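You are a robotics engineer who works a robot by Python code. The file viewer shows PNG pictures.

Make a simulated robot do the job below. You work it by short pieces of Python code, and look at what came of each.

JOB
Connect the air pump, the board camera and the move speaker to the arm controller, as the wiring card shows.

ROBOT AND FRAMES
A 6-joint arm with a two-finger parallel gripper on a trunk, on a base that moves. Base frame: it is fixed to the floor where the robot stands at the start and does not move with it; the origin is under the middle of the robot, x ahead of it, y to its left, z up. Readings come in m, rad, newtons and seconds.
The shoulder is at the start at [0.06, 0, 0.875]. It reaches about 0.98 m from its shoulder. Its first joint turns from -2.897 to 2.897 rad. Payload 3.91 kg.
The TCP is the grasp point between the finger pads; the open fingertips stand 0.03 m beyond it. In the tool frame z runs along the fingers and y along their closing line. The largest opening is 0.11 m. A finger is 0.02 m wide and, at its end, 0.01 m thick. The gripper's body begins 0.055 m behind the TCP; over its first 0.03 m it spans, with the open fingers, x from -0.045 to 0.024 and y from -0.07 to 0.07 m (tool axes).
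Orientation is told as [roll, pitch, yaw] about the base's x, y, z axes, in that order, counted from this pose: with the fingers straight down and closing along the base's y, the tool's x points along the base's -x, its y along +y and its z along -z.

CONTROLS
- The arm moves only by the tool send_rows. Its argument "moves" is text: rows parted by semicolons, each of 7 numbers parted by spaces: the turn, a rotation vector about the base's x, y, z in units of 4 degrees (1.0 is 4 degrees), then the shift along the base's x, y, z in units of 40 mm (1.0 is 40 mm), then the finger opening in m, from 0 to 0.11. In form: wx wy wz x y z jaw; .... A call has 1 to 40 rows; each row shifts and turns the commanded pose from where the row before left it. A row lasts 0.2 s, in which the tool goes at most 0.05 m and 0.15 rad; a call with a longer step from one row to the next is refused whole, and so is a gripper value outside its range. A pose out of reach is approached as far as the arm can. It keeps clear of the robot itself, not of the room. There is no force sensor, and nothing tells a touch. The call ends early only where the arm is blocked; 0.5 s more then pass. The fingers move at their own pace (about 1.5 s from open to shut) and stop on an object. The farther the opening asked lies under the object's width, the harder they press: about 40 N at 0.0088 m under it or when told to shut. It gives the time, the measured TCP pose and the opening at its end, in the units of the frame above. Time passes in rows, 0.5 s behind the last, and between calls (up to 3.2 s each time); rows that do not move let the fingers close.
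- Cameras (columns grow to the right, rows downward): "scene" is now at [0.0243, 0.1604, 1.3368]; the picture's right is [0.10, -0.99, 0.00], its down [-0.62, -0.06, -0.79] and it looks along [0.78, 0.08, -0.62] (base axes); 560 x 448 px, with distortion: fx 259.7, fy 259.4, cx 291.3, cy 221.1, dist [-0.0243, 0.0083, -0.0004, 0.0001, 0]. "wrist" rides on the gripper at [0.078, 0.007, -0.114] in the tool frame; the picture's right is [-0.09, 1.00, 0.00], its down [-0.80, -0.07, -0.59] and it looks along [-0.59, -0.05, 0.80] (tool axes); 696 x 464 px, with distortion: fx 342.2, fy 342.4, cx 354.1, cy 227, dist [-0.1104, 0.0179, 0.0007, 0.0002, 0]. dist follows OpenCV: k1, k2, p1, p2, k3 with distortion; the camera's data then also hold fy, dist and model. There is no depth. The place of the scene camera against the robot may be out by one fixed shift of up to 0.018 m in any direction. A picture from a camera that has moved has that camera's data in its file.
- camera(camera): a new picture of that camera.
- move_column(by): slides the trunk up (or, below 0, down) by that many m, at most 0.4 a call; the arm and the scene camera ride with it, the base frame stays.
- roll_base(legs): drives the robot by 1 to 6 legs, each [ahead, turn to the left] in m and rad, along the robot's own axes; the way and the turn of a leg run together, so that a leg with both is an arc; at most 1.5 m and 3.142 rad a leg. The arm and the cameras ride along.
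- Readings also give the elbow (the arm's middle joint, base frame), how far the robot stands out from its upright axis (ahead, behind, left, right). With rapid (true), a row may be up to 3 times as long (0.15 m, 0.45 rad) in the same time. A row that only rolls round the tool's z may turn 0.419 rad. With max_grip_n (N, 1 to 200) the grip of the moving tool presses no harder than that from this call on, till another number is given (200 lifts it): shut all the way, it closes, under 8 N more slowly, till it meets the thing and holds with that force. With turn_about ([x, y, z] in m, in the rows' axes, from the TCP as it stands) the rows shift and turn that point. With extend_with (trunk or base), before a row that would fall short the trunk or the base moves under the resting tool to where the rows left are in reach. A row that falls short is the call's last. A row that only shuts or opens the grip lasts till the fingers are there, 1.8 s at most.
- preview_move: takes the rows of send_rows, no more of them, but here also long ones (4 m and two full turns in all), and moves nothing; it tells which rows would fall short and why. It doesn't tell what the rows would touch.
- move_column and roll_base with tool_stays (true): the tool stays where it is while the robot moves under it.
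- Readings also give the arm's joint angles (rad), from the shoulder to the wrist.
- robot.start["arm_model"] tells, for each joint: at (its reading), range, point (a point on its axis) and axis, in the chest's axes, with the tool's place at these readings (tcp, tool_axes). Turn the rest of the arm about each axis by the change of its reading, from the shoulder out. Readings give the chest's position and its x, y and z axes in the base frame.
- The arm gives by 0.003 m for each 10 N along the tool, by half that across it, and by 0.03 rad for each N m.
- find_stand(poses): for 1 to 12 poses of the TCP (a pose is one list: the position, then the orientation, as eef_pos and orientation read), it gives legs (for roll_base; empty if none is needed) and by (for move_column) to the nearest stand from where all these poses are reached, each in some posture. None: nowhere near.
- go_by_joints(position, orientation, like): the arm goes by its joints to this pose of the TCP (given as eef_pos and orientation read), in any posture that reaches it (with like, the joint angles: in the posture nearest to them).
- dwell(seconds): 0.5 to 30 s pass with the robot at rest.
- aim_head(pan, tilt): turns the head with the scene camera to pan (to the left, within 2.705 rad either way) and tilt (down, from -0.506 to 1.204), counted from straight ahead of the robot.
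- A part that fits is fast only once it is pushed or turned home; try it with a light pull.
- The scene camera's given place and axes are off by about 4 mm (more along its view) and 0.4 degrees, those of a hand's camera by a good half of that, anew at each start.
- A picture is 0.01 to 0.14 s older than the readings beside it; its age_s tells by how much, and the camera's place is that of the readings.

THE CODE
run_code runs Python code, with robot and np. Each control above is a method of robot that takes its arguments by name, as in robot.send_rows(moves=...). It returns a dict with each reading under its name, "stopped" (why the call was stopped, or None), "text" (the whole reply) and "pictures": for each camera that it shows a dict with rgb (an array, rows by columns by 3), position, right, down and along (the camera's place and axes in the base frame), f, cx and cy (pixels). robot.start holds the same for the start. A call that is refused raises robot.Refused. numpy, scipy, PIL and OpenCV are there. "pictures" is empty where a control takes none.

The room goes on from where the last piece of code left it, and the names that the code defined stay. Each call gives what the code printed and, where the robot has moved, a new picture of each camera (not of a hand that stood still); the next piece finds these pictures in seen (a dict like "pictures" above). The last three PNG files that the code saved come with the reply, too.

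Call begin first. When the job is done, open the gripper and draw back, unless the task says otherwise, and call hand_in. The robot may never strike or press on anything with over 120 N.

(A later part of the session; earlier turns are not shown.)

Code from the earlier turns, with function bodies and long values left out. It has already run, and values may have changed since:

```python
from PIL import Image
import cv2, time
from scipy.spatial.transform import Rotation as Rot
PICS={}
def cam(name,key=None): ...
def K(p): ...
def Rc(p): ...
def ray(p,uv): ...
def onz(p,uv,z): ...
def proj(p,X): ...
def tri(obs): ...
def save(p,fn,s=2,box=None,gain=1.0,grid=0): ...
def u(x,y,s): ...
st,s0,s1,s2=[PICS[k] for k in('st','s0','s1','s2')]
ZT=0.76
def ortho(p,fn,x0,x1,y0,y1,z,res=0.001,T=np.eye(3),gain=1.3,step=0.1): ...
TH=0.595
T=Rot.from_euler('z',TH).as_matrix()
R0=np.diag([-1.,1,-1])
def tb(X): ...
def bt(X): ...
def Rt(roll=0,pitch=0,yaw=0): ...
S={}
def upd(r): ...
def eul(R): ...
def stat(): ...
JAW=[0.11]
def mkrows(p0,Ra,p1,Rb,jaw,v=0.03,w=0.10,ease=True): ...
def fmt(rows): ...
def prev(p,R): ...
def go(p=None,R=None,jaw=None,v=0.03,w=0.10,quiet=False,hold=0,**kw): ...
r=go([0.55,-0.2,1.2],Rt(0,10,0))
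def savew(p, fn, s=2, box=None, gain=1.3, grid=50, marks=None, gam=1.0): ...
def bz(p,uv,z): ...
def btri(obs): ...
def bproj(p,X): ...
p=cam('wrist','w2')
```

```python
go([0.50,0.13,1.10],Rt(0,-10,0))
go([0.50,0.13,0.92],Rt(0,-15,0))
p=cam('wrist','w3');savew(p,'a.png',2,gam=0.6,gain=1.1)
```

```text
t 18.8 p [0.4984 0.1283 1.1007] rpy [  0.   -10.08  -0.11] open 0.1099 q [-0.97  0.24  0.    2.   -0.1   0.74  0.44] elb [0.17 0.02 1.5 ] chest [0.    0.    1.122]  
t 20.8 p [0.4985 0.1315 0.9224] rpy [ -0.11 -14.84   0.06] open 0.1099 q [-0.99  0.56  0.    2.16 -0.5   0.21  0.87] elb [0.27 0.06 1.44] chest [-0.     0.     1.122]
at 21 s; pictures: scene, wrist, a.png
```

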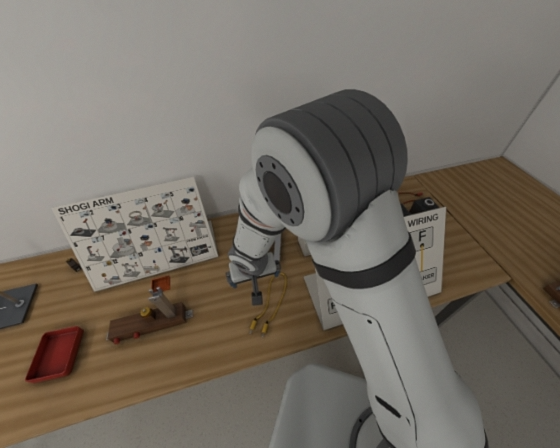

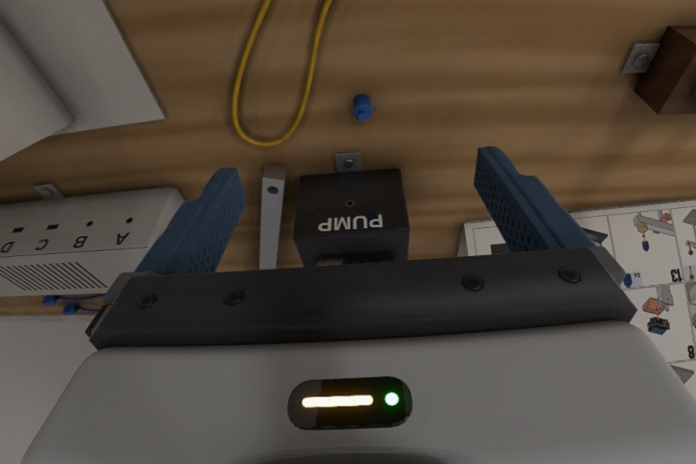

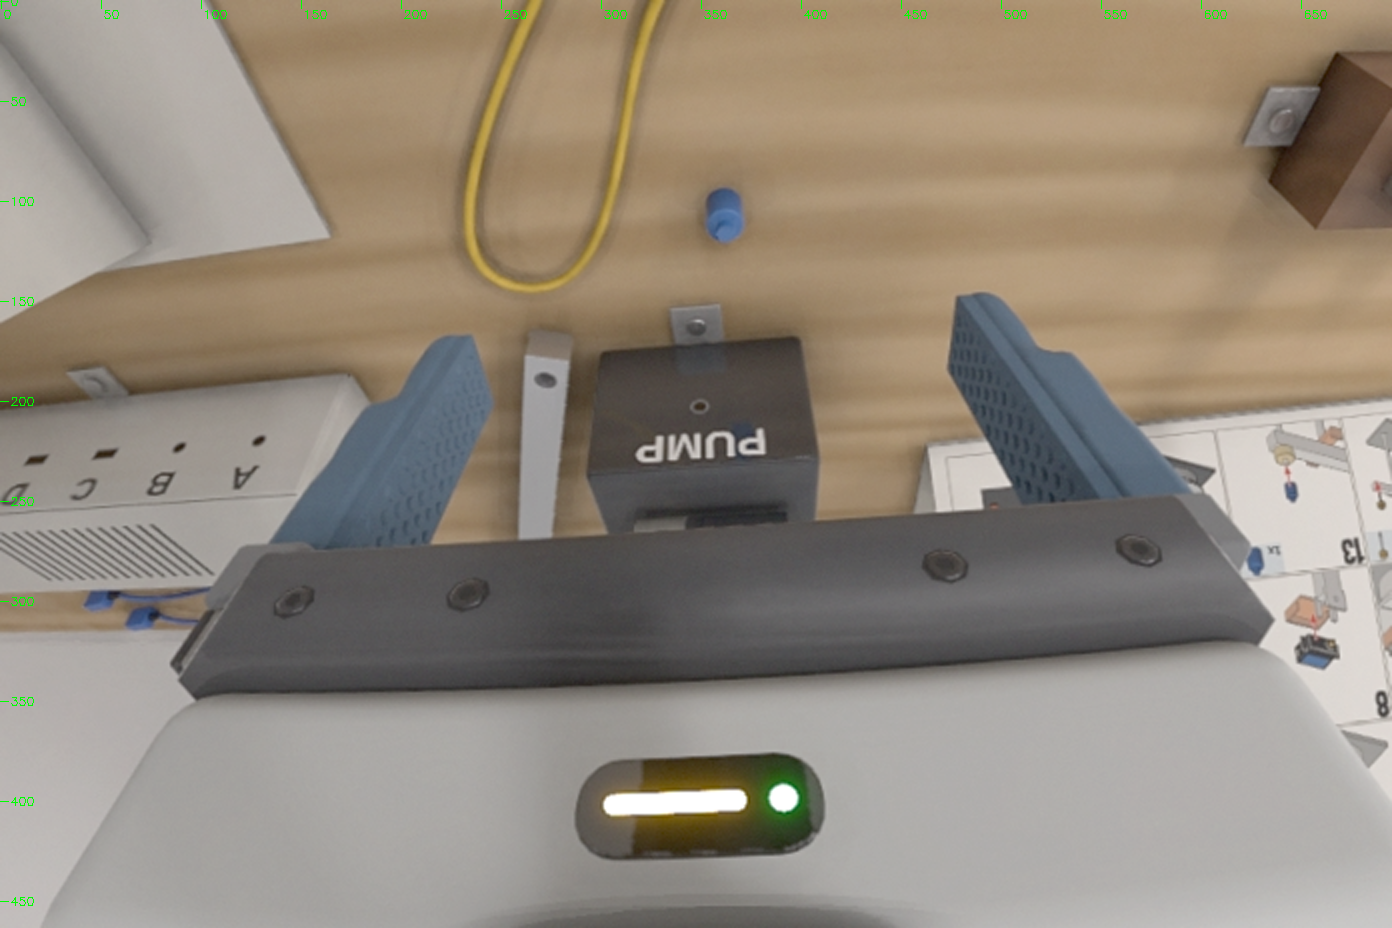

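```python
go([0.46,0.16,0.93],Rt(0,8,0))
p=cam('wrist','w4')
go([0.41,0.17,0.85],Rt(0,10,0))
p=cam('wrist','w5');savew(p,'a.png',2,gam=0.7,gain=1.1)
savew(PICS['w4'],'b.png',2,gam=0.7,gain=1.1);
```

```text
t 22.3 p [0.4607 0.1599 0.9277] rpy [ 0.34  7.62 -0.06] open 0.1099 q [-1.01  0.6   0.    2.01  0.1   0.66  0.33] elb [0.28 0.07 1.43] chest [-0.    -0.     1.122]  
t 23.7 p [0.4104 0.169  0.8498] rpy [-0.29 10.2  -0.11] open 0.1099 q [-1.07  0.74  0.    2.09  0.17  0.48  0.32] elb [0.31 0.1  1.39] chest [ 0.    -0.     1.122]
at 24 s; pictures: scene, wrist, a.png, b.png
```

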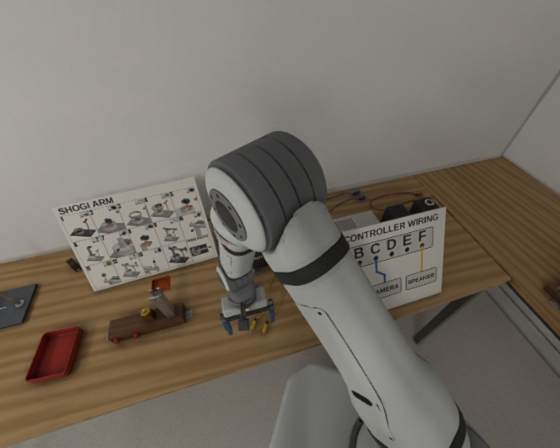

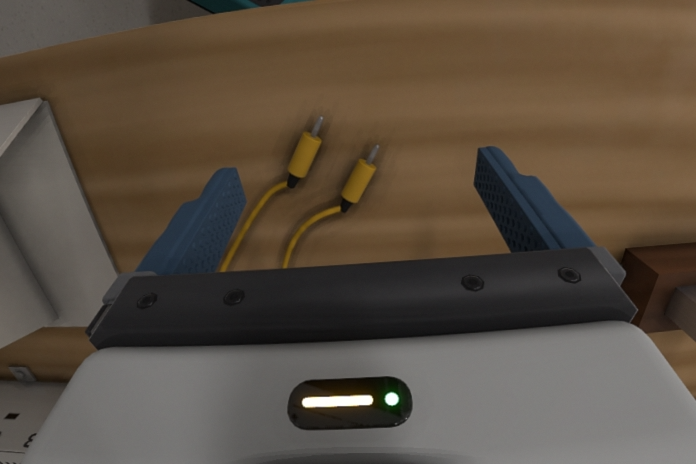

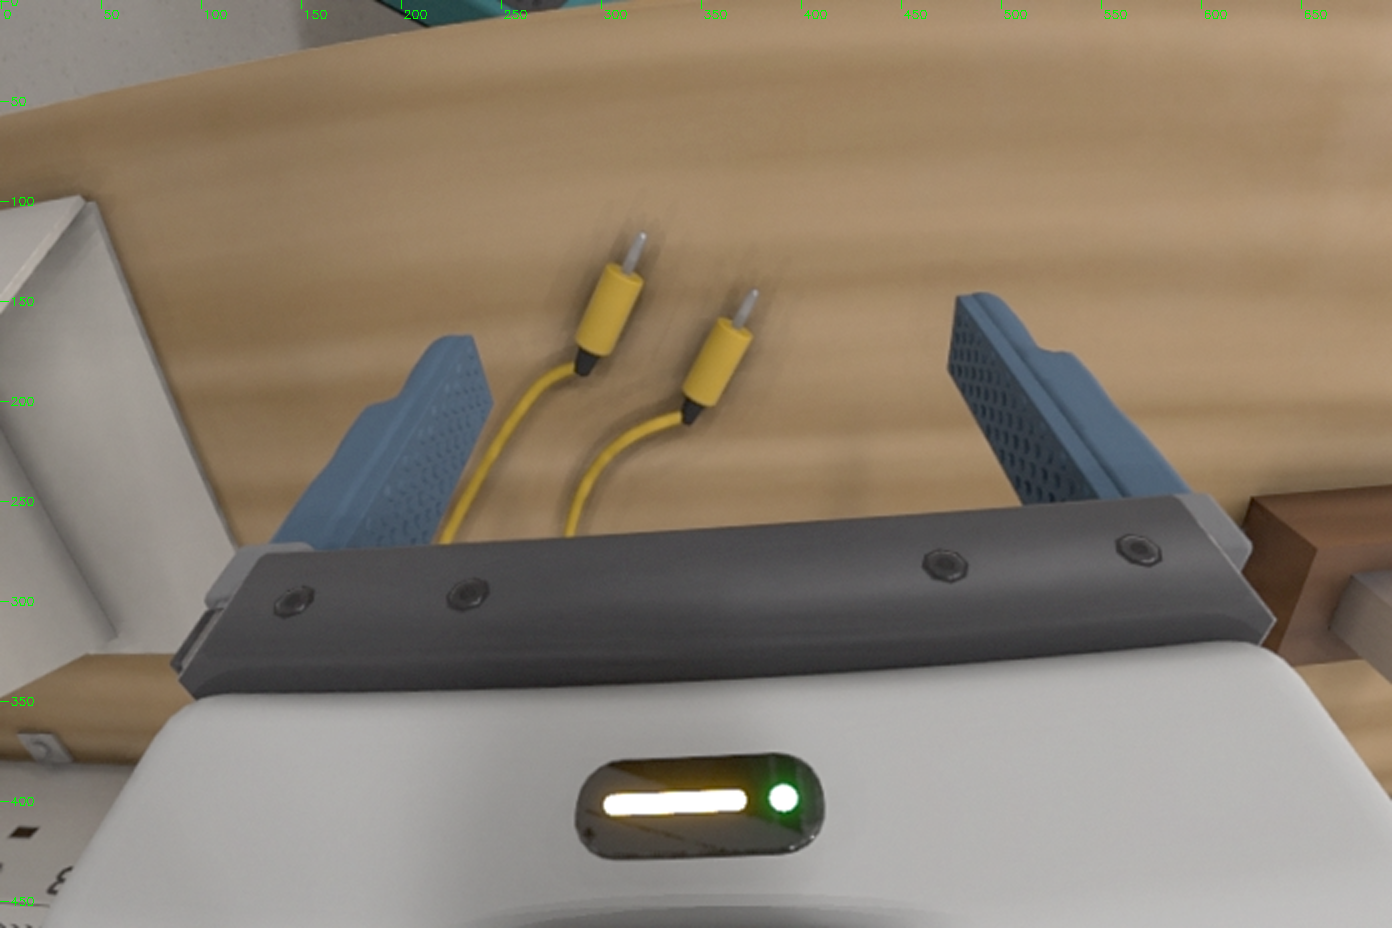

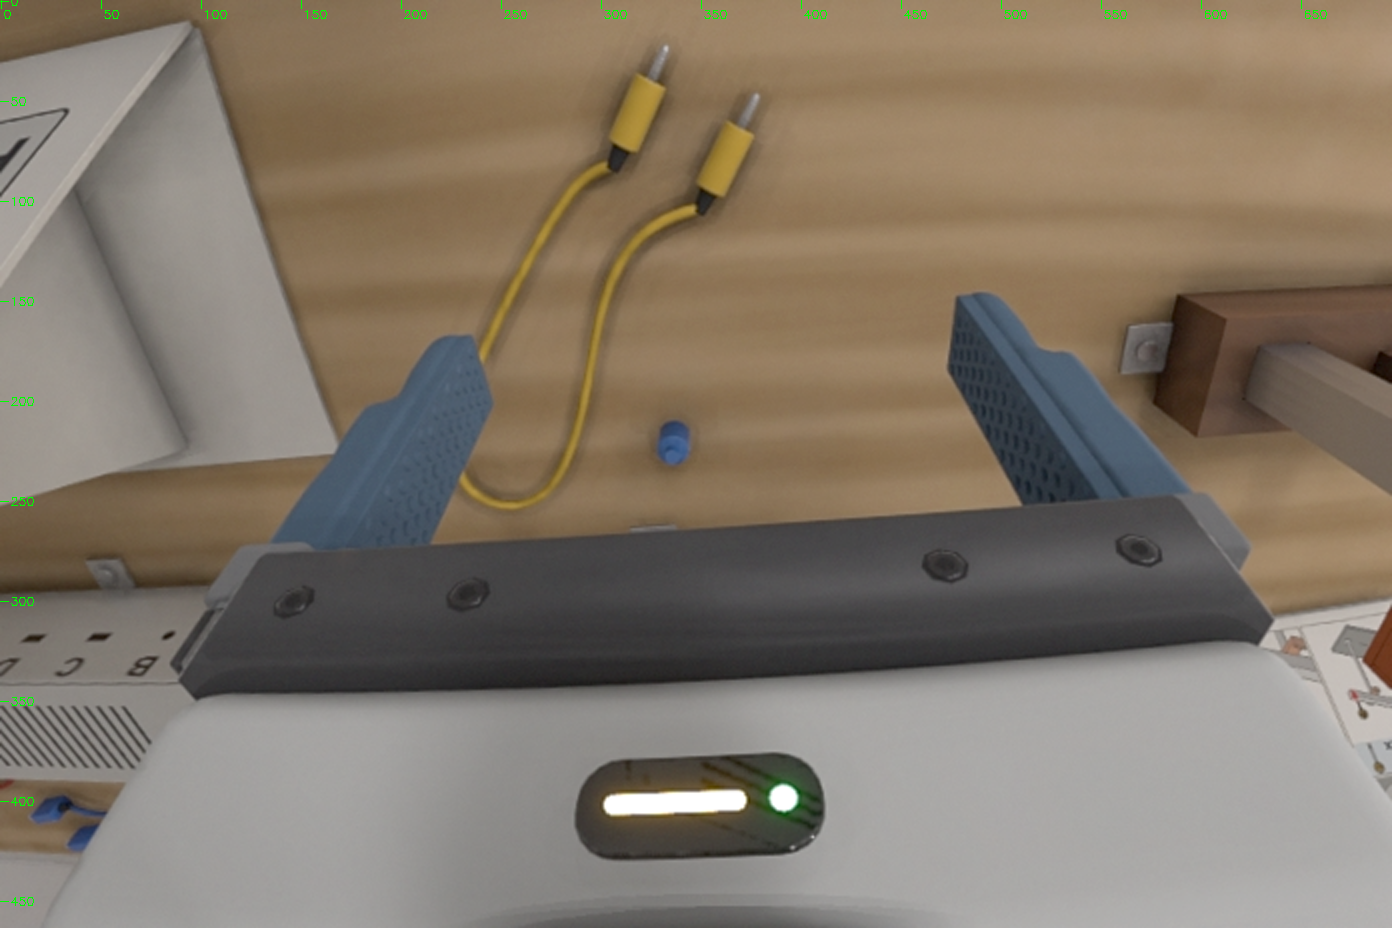

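```python
go([0.41,0.17,1.2],Rt(0,10,0))
for i,(pan,tilt) in enumerate([(-0.7,1.2),(-1.8,1.0),(2.2,1.2)]):
    upd(robot.aim_head(pan=pan,tilt=tilt))
    p=cam('scene',f'f{i}'); save(p,f's{i}.png',2,gain=1.3)
```

```text
t 26.8 p [0.4091 0.1702 1.1987] rpy [-0.29 10.08  0.46] open 0.1099 q [-1.07  0.13  0.    1.84  0.08  1.32  0.44] elb [0.13 0.01 1.51] chest [0.    0.    1.122]
at 34 s; pictures: scene, wrist, s0.png, s1.png, s2.png
```

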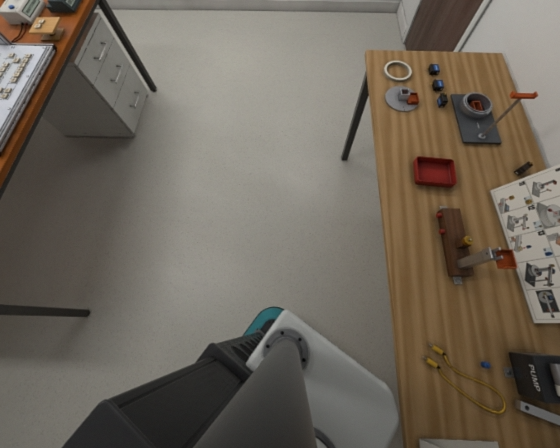

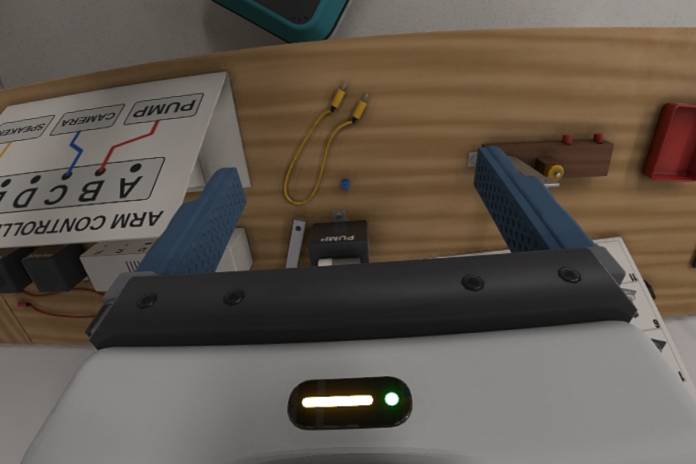

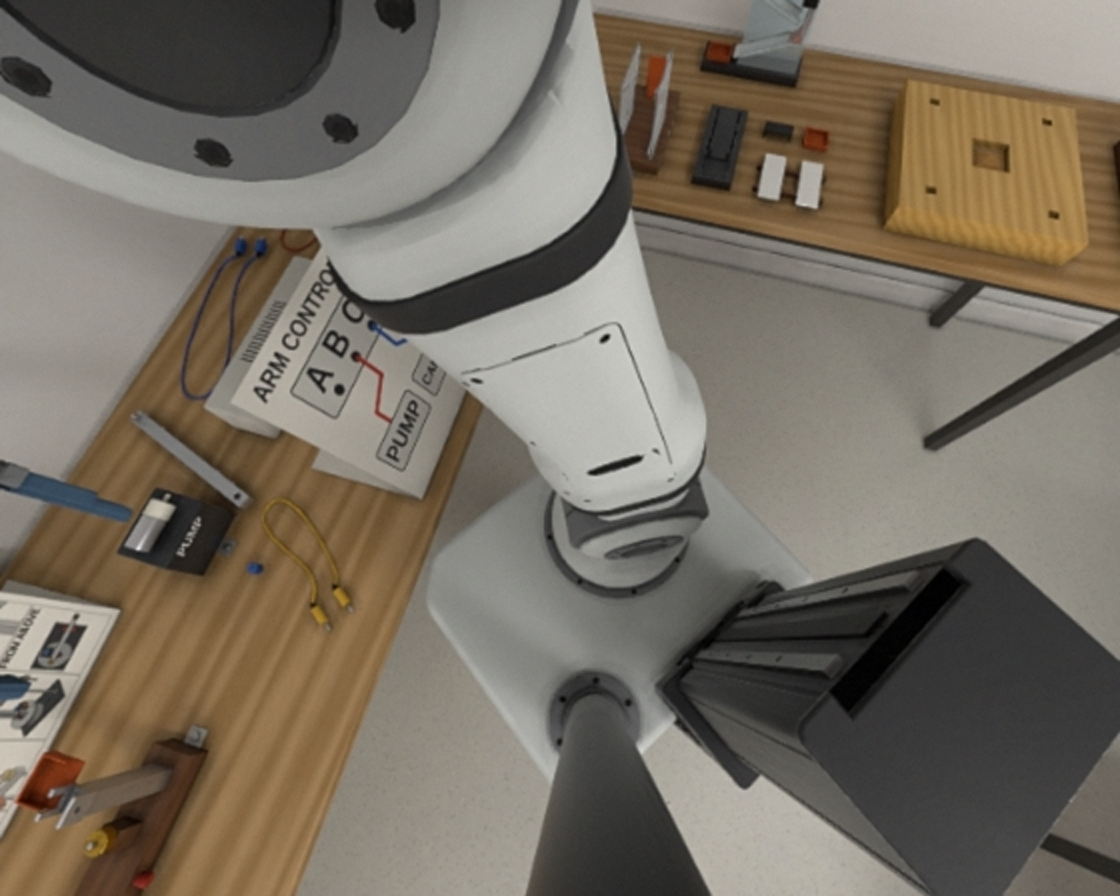

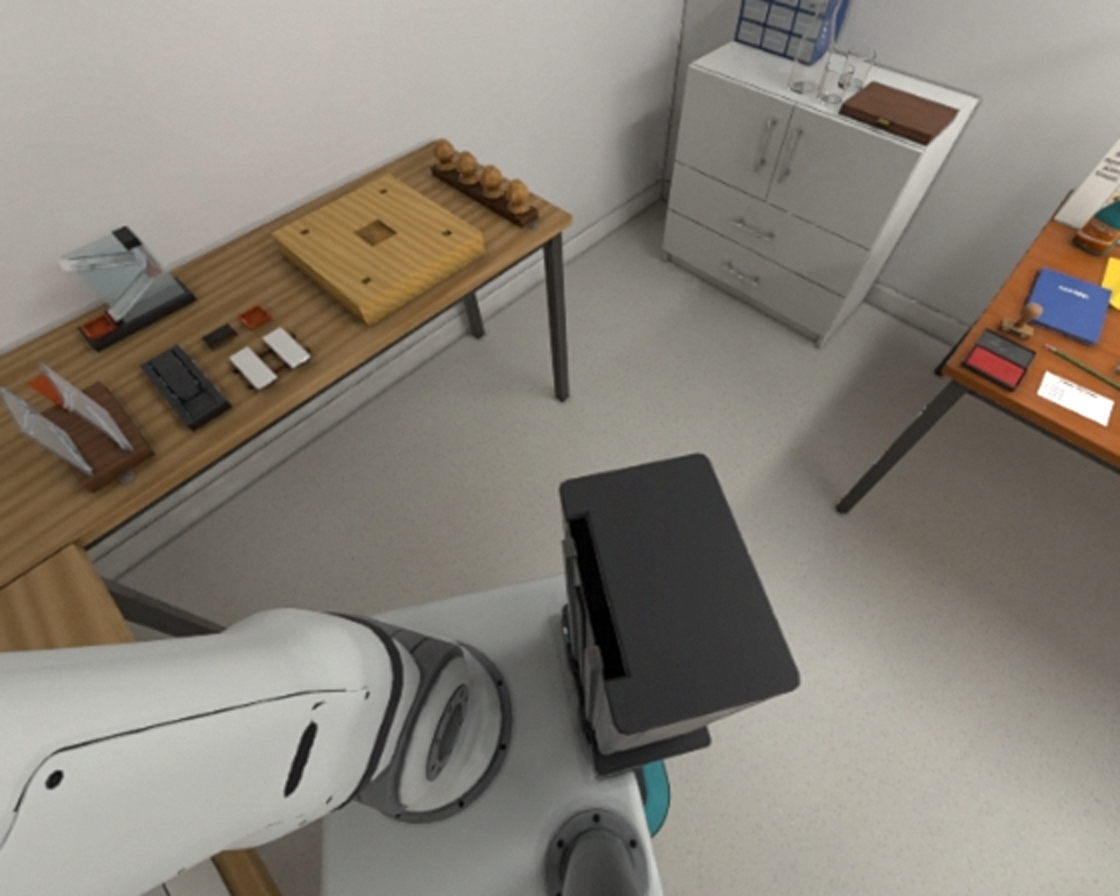

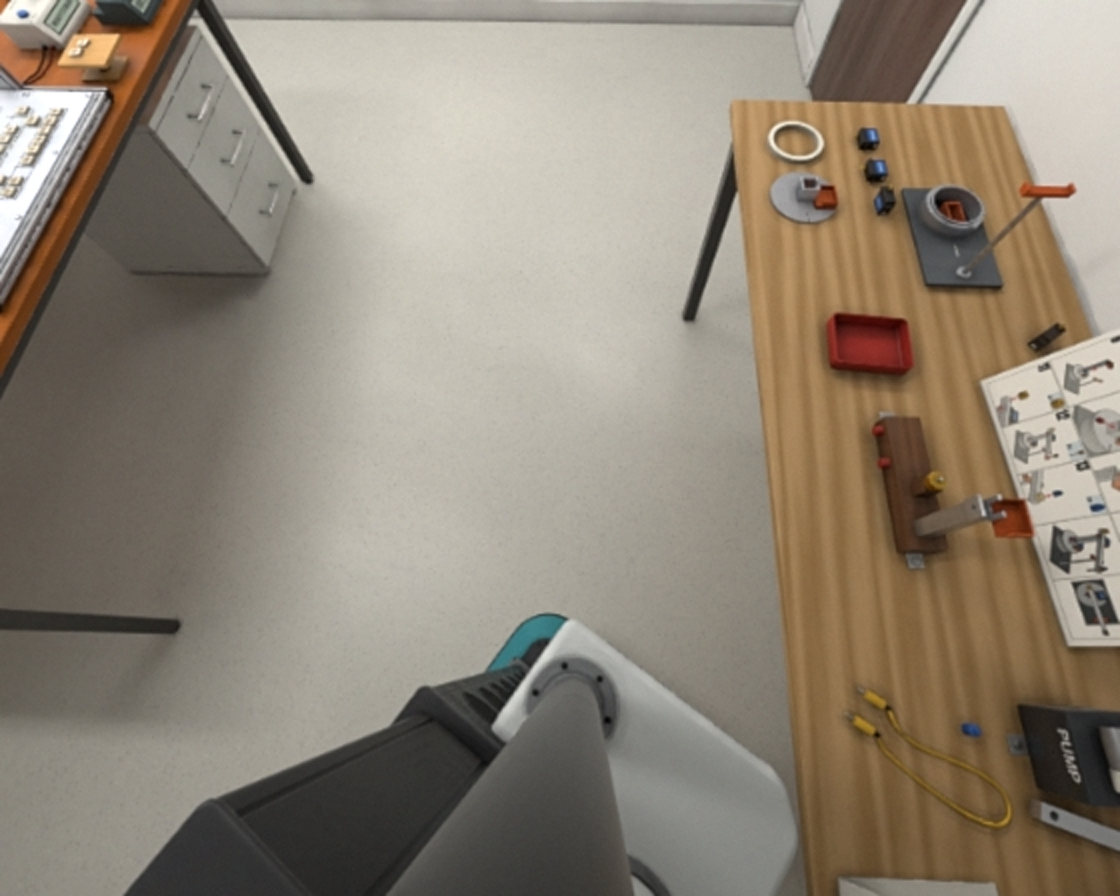

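```python
upd(robot.aim_head(pan=0.0,tilt=0.9))
upd(robot.move_column(by=0.04))
h=S['r']['robot x, y, heading'][2]
r=upd(robot.roll_base(legs=[[0,TH-np.pi/2-h],[0.30,0],[0,np.pi/2]]));print(r['text']);stat()
```

```text
time: 46.8
eef_pos: [0.168, 0.1987, 1.2401]
orientation: [0.002, 0.179, 1.183]
opening: 0.1099
joint angles: [-1.072, 0.133, 0.0, 1.854, 0.084, 1.314, 0.442]
elbow: [0.2095, -0.1222, 1.5558]
trunk travel left (down, up): [-0.59, 0.02]
robot x, y, heading: [0.1652, -0.2447, 0.582]
stands out: [0.331, 0.26, 0.447, 0.263]
chest position: [0.1668, -0.2433, 1.1649]
chest axes: [[0.8362, 0.5484, 0.0], [-0.5484, 0.8362, -0.0003], [-0.0002, 0.0002, 1.0]]
head pan, tilt: [0.002, 0.901]
t 46.8 p [0.2505 0.0704 1.2401] rpy [ 0.11 10.26 33.69] open 0.1099 q [-1.07  0.13  0.    1.85  0.08  1.31  0.44] elb [ 0.11 -0.22  1.56] chest [ 0.002 -0.295  1.165]
at 47 s; pictures: scene, wrist
```

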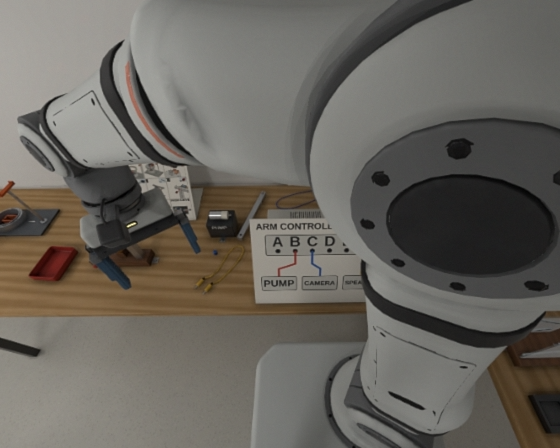

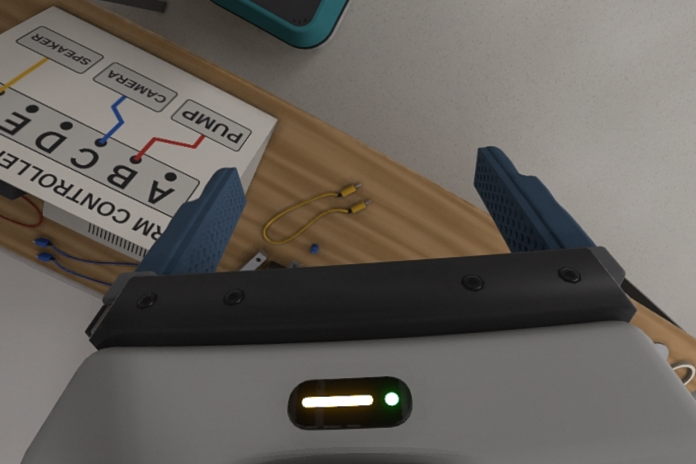

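```python
p=seen['scene']
for uv in [(275,346),(258,362),(252,440)]: print(bz(p,uv,1.005))
r=upd(robot.roll_base(legs=[[0.09,0.0]]));stat()
go([0.55,-0.3,1.2],Rt(0,0,0))
go([0.68,-0.55,1.08],Rt(0,0,0))
p=cam('wrist','w6');savew(p,'a.png',2,gam=0.7,gain=1.1);
```

```text
[ 0.1489 -0.1121  1.005 ]
[ 0.1184 -0.0777  1.005 ]
[-0.007 -0.075  1.005]
t 48.2 p [0.3426 0.07   1.2387] rpy [ 0.11 10.26 33.69] open 0.1099 q [-1.07  0.13  0.    1.85  0.08  1.31  0.44] elb [ 0.2  -0.22  1.56] chest [ 0.094 -0.297  1.165]  
t 51.9 p [ 0.5486 -0.3019  1.1988] rpy [0.17 0.   0.23] open 0.1099 q [-0.    0.05  0.    2.06  0.    1.03 -0.02] elb [ 0.21 -0.3   1.56] chest [ 0.094 -0.296  1.164]  
t 54.7 p [ 0.6807 -0.5492  1.0819] rpy [-0.17  0.29 -0.17] open 0.1099 q [ 0.43  0.61  0.    1.58 -0.    0.96 -0.44] elb [ 0.39 -0.41  1.47] chest [ 0.094 -0.296  1.164]
at 55 s; pictures: scene, wrist, a.png
```

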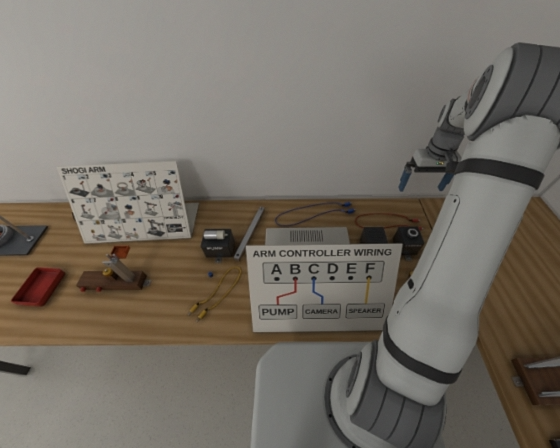

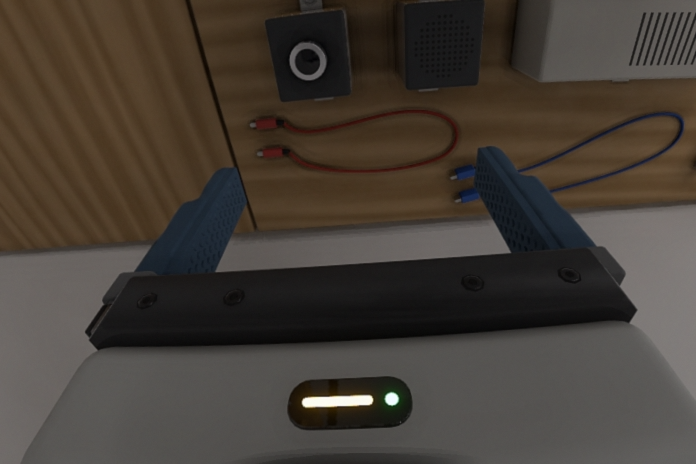

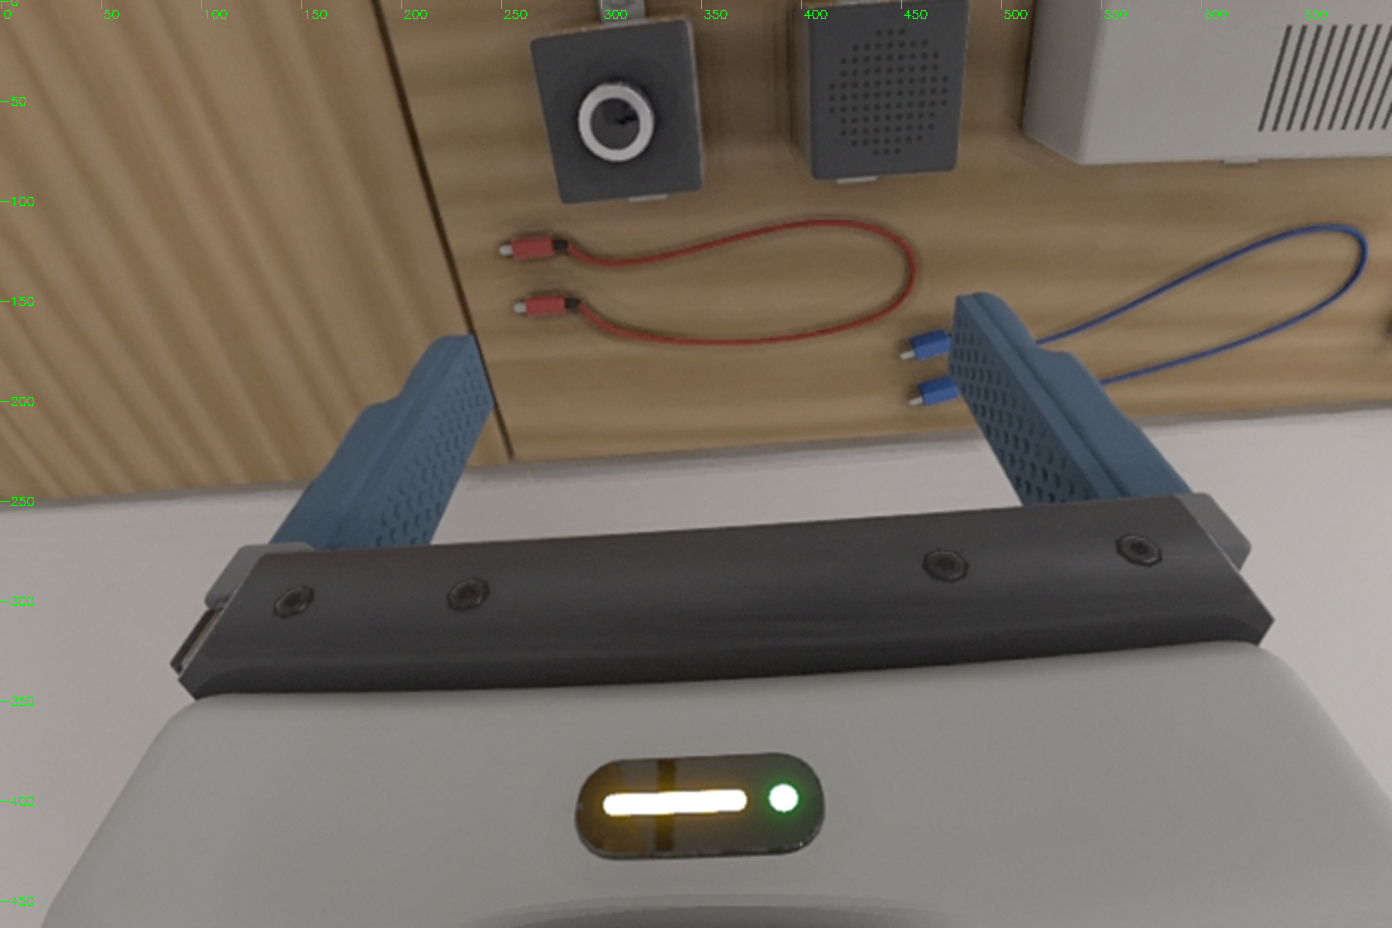

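```python
AM=robot.start['arm_model']
AT=np.array(AM['at']);AP=np.array(AM['point']);AX=np.array(AM['axis']);RNG=np.array(AM['range'])
def chest():
    r=S['r'];return tb(r['chest position']),T.T@np.array(r['chest axes']).T
def fk(q,ch=None):
    c,Rc_=chest() if ch is None else ch
    R=Rc_.copy();t=np.array(c,float);pts=[];axs=[]
    for i in range(7):
        pts.append(R@AP[i]+t);axs.append(R@AX[i])
        if i==2: continue
        Ri=Rot.from_rotvec(AX[i]/np.linalg.norm(AX[i])*(q[i]-AT[i])).as_matrix()
        t=t+R@(AP[i]-Ri@AP[i]);R=R@Ri
    return R@np.array(AM['tcp'])+t,R@np.array(AM['tool_axes']).T,np.array(pts),np.array(axs)
def ik(p,R,q0=None,ch=None):
    q=(S['q'] if q0 is None else q0).copy()
    for it in range(100):
        pp,RR,pts,axs=fk(q,ch)
        e=np.r_[np.array(p)-pp,0.3*Rot.from_matrix(R@RR.T).as_rotvec()]
        if np.linalg.norm(e)<1e-5:break
        J=np.array([np.r_[np.cross(axs[i],pp-pts[i]),0.3*axs[i]] for i in range(7)]).T
        dq=J.T@np.linalg.solve(J@J.T+1e-4*np.eye(6),e);dq*=min(1,0.3/np.abs(dq).max());q=np.clip(q+dq,RNG[:,0],RNG[:,1])
    return q,np.linalg.norm(e)
pp,RR,pts,axs=fk(S['q']);print(pp,S['p'],eul(RR),eul(S['R']));print(pts)
go([0.55,-0.3,1.2],Rt(0,0,0))
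go([0.45,0.0,1.35],Rt(0,0,0))
go([0.42,0.10,1.40],Rt(0,0,-50))
pp,RR,pts,axs=fk(S['q']);print(pp,S['p'],eul(RR),eul(S['R']))
upd(robot.aim_head(pan=0.65,tilt=0.3))
p=cam('scene','h0');save(p,'a.png',3,gain=1.3,grid=50)
go([0.42,0.10,1.40],Rt(0,0,38))
p=cam('scene','h1');save(p,'b.png',3,gain=1.3,grid=50)
```

```text
[ 0.6802 -0.5482  1.0806] [ 0.6807 -0.5492  1.0819] [-0.0122  0.3039 -0.2914] [-0.1719  0.2865 -0.1719]
[[ 0.154  -0.2968  1.0046]
 [ 0.1541 -0.2968  1.1646]
 [ 0.2164 -0.3265  1.2627]
 [ 0.3896 -0.4092  1.4699]
 [ 0.4964 -0.4601  1.4319]
 [ 0.6812 -0.5482  1.2856]
 [ 0.6809 -0.5482  1.2156]]
t 58.2 p [ 0.5497 -0.3     1.1988] rpy [ 0.17 -0.52 -0.34] open 0.1099 q [-0.01  0.05  0.    2.06  0.    1.02 -0.  ] elb [ 0.21 -0.3   1.56] chest [ 0.094 -0.296  1.164]  
t 61.2 p [0.45   0.0006 1.3499] rpy [-0.46  0.23 -0.  ] open 0.1099 q [-0.8   0.03  0.    1.66 -0.    1.46  0.78] elb [ 0.19 -0.26  1.57] chest [ 0.094 -0.296  1.164]  
t 63.7 p [0.4211 0.0994 1.4013] rpy [  0.63   0.   -49.73] open 0.1099 q [-0.99  0.18  0.    1.35 -0.    1.61  1.85] elb [ 0.22 -0.21  1.55] chest [ 0.094 -0.296  1.164]  
[0.4205 0.0993 1.4006] [0.4211 0.0994 1.4013] [  0.5078   0.0194 -49.7352] [  0.6303   0.     -49.7327]
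t 68.9 p [0.4196 0.1    1.4   ] rpy [-0.17 -0.46 38.04] open 0.1099 q [-1.    0.18  0.    1.35 -0.    1.61  0.32] elb [ 0.21 -0.21  1.55] chest [ 0.094 -0.296  1.164]
at 69 s; pictures: scene, wrist, a.png, b.png
```

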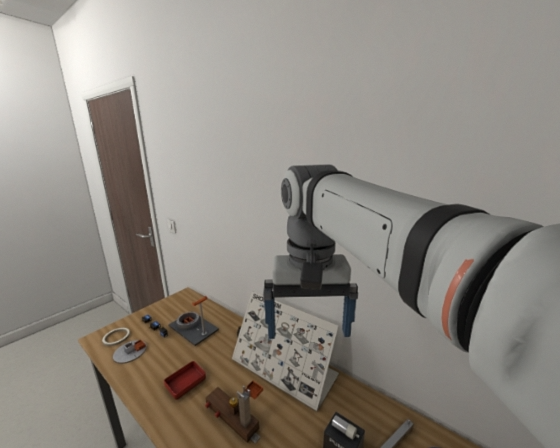

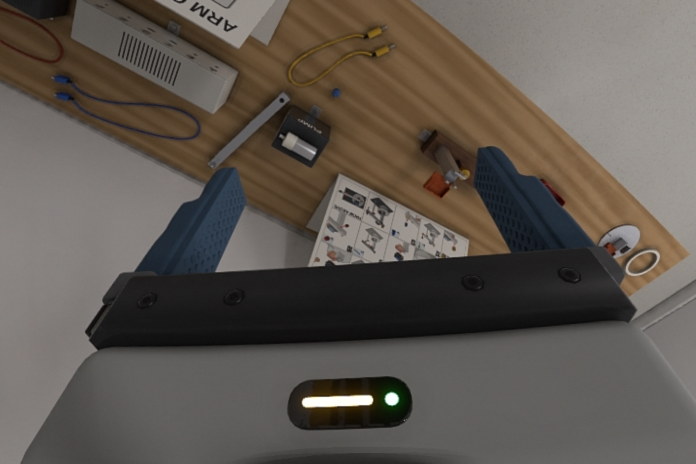

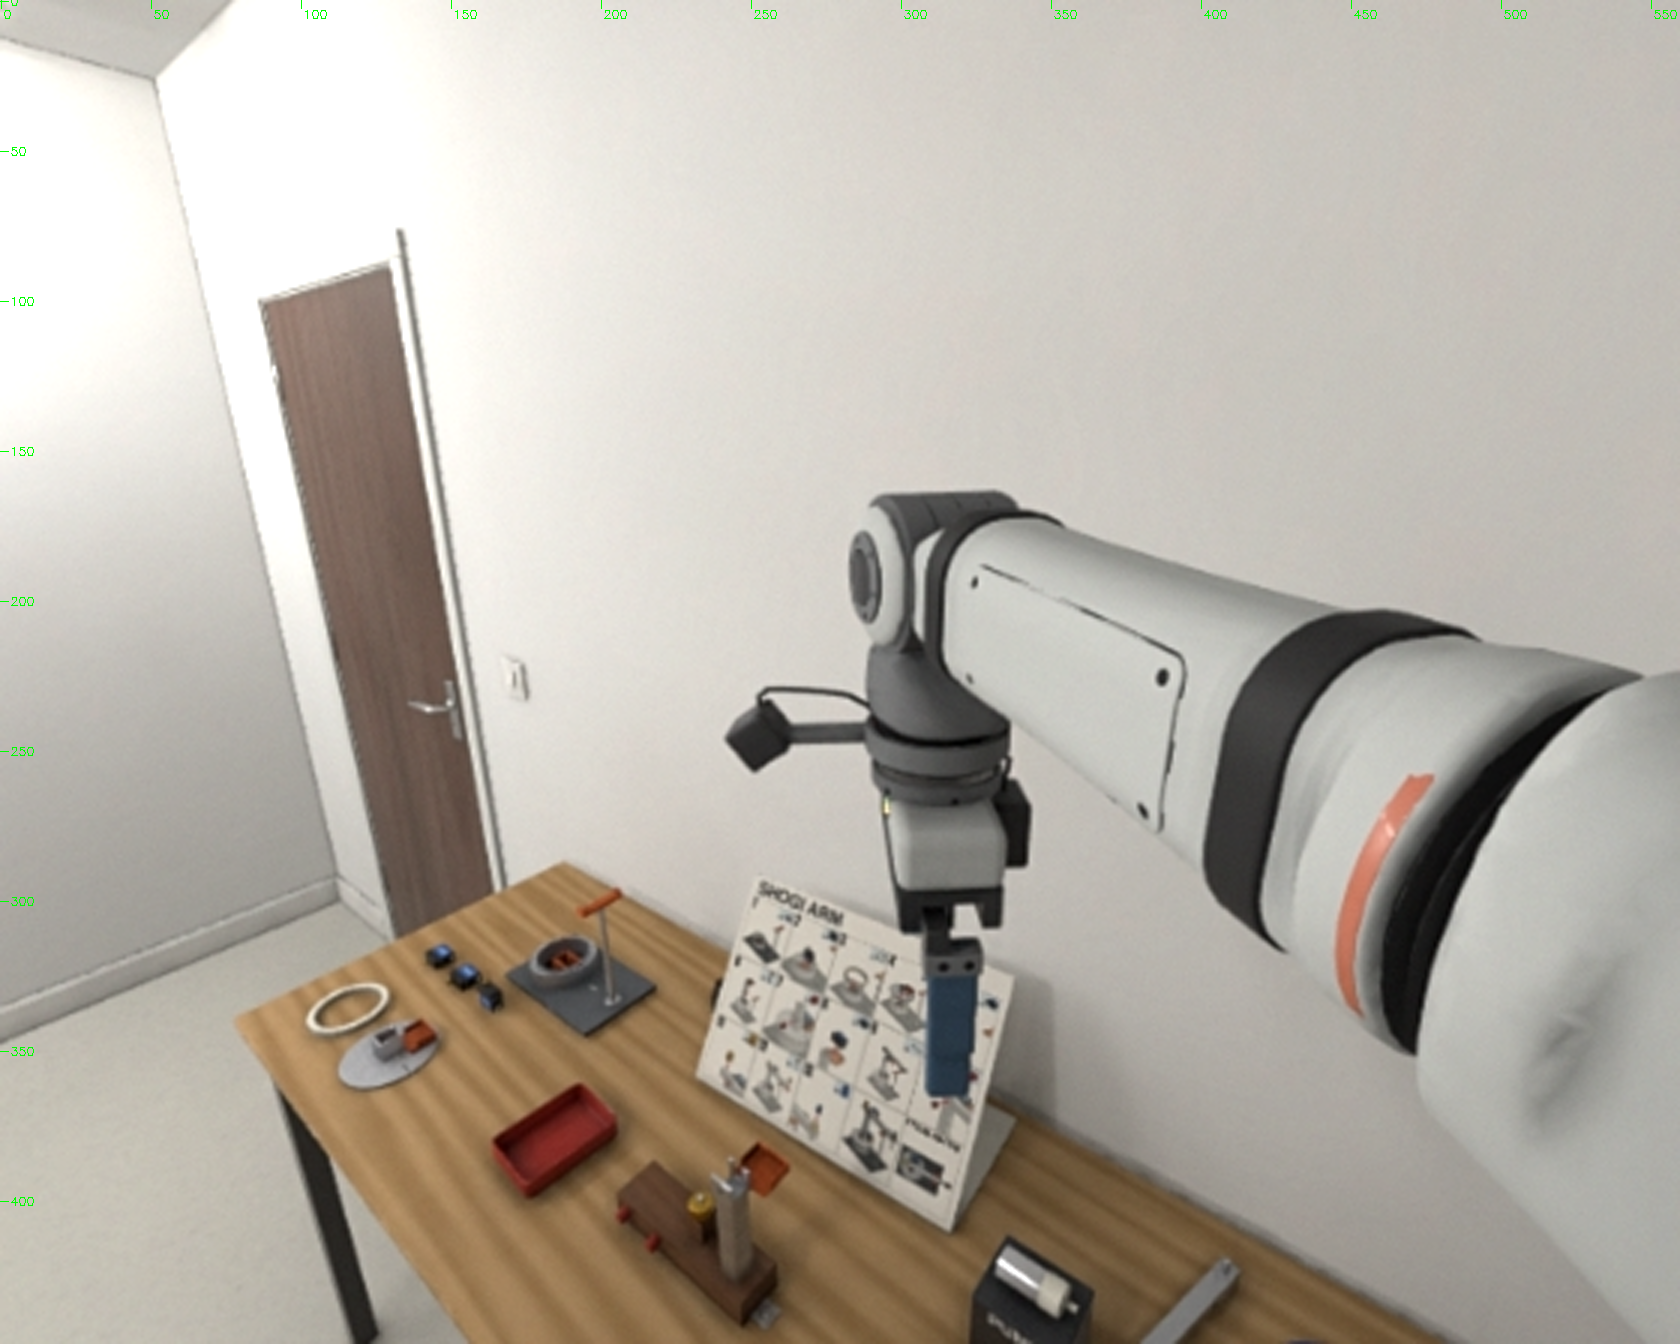

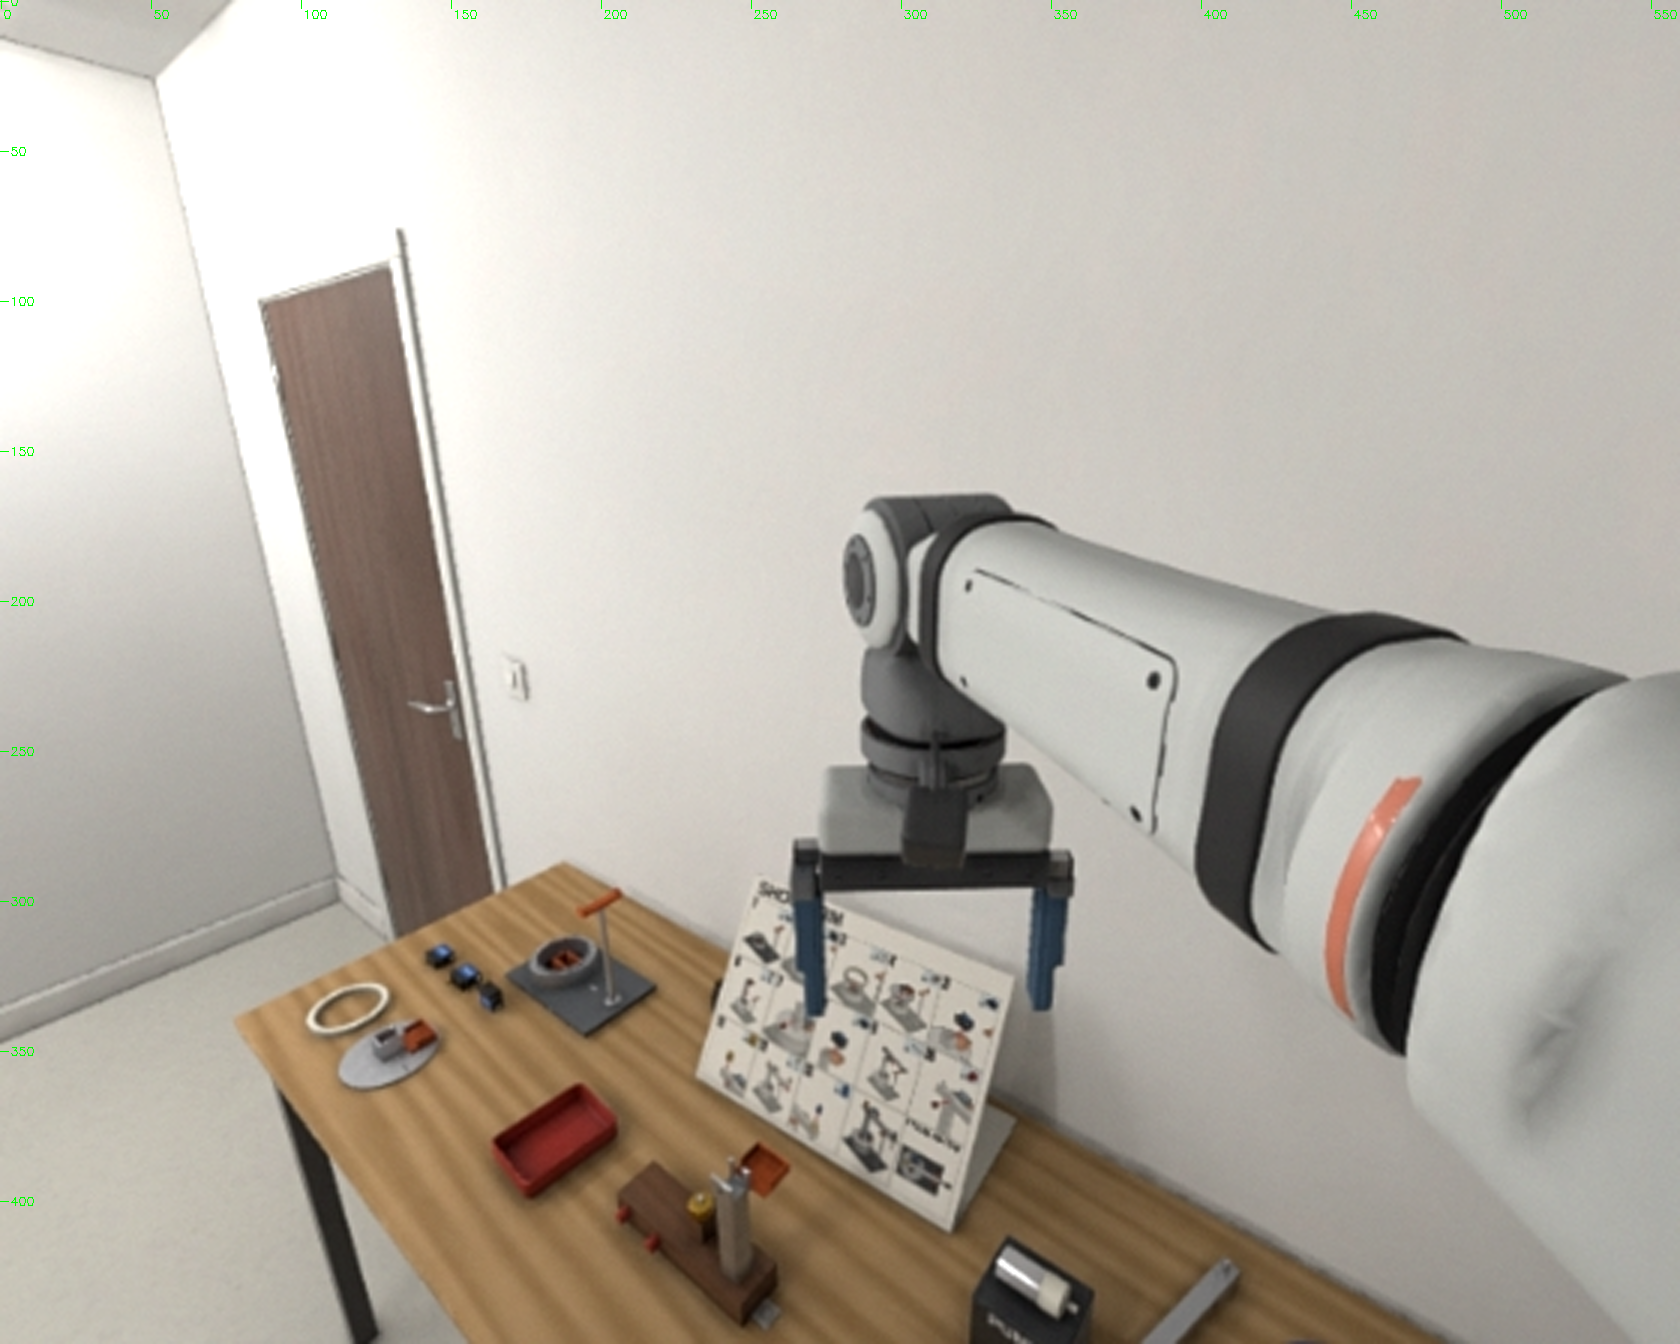

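```python
go([0.52,0.0,1.35],Rt(0,-45,0))
FP=[]
for j in [0.11,0.08,0.05,0.02,0.0]:
    go(jaw=j,hold=6,quiet=True)
    p=cam('wrist');FP.append((S['o'],p));print(S['o'],S['p'],eul(S['R']))
a=np.vstack([savew(p,None,3,(180,120,560,280),grid=20) for o,p in FP[:3]]);Image.fromarray(a).save('a.png')
a=np.vstack([savew(p,None,3,(180,120,560,280),grid=20) for o,p in FP[3:]]);Image.fromarray(a).save('b.png')
```

```text
t 71.8 p [ 0.5201 -0.0009  1.3509] rpy [  0.34 -44.81  -0.11] open 0.1099 q [-0.94 -0.08  0.    1.95 -0.79  0.91  1.31] elb [ 0.15 -0.29  1.57] chest [ 0.094 -0.296  1.164]  
0.1099 [ 0.5208 -0.001   1.3504] [  0.3438 -44.8053  -0.1146]
0.0802 [ 0.5208 -0.001   1.3503] [  0.3438 -44.8053  -0.1146]
0.0498 [ 0.5209 -0.0009  1.3501] [  0.3438 -44.8053  -0.1146]
0.0199 [ 0.5209 -0.0009  1.3509] [  0.3438 -44.8053  -0.1146]
0.0 [ 0.521  -0.0008  1.3507] [  0.3438 -44.8053  -0.1146]
at 82 s; pictures: scene, wrist, a.png, b.png
```

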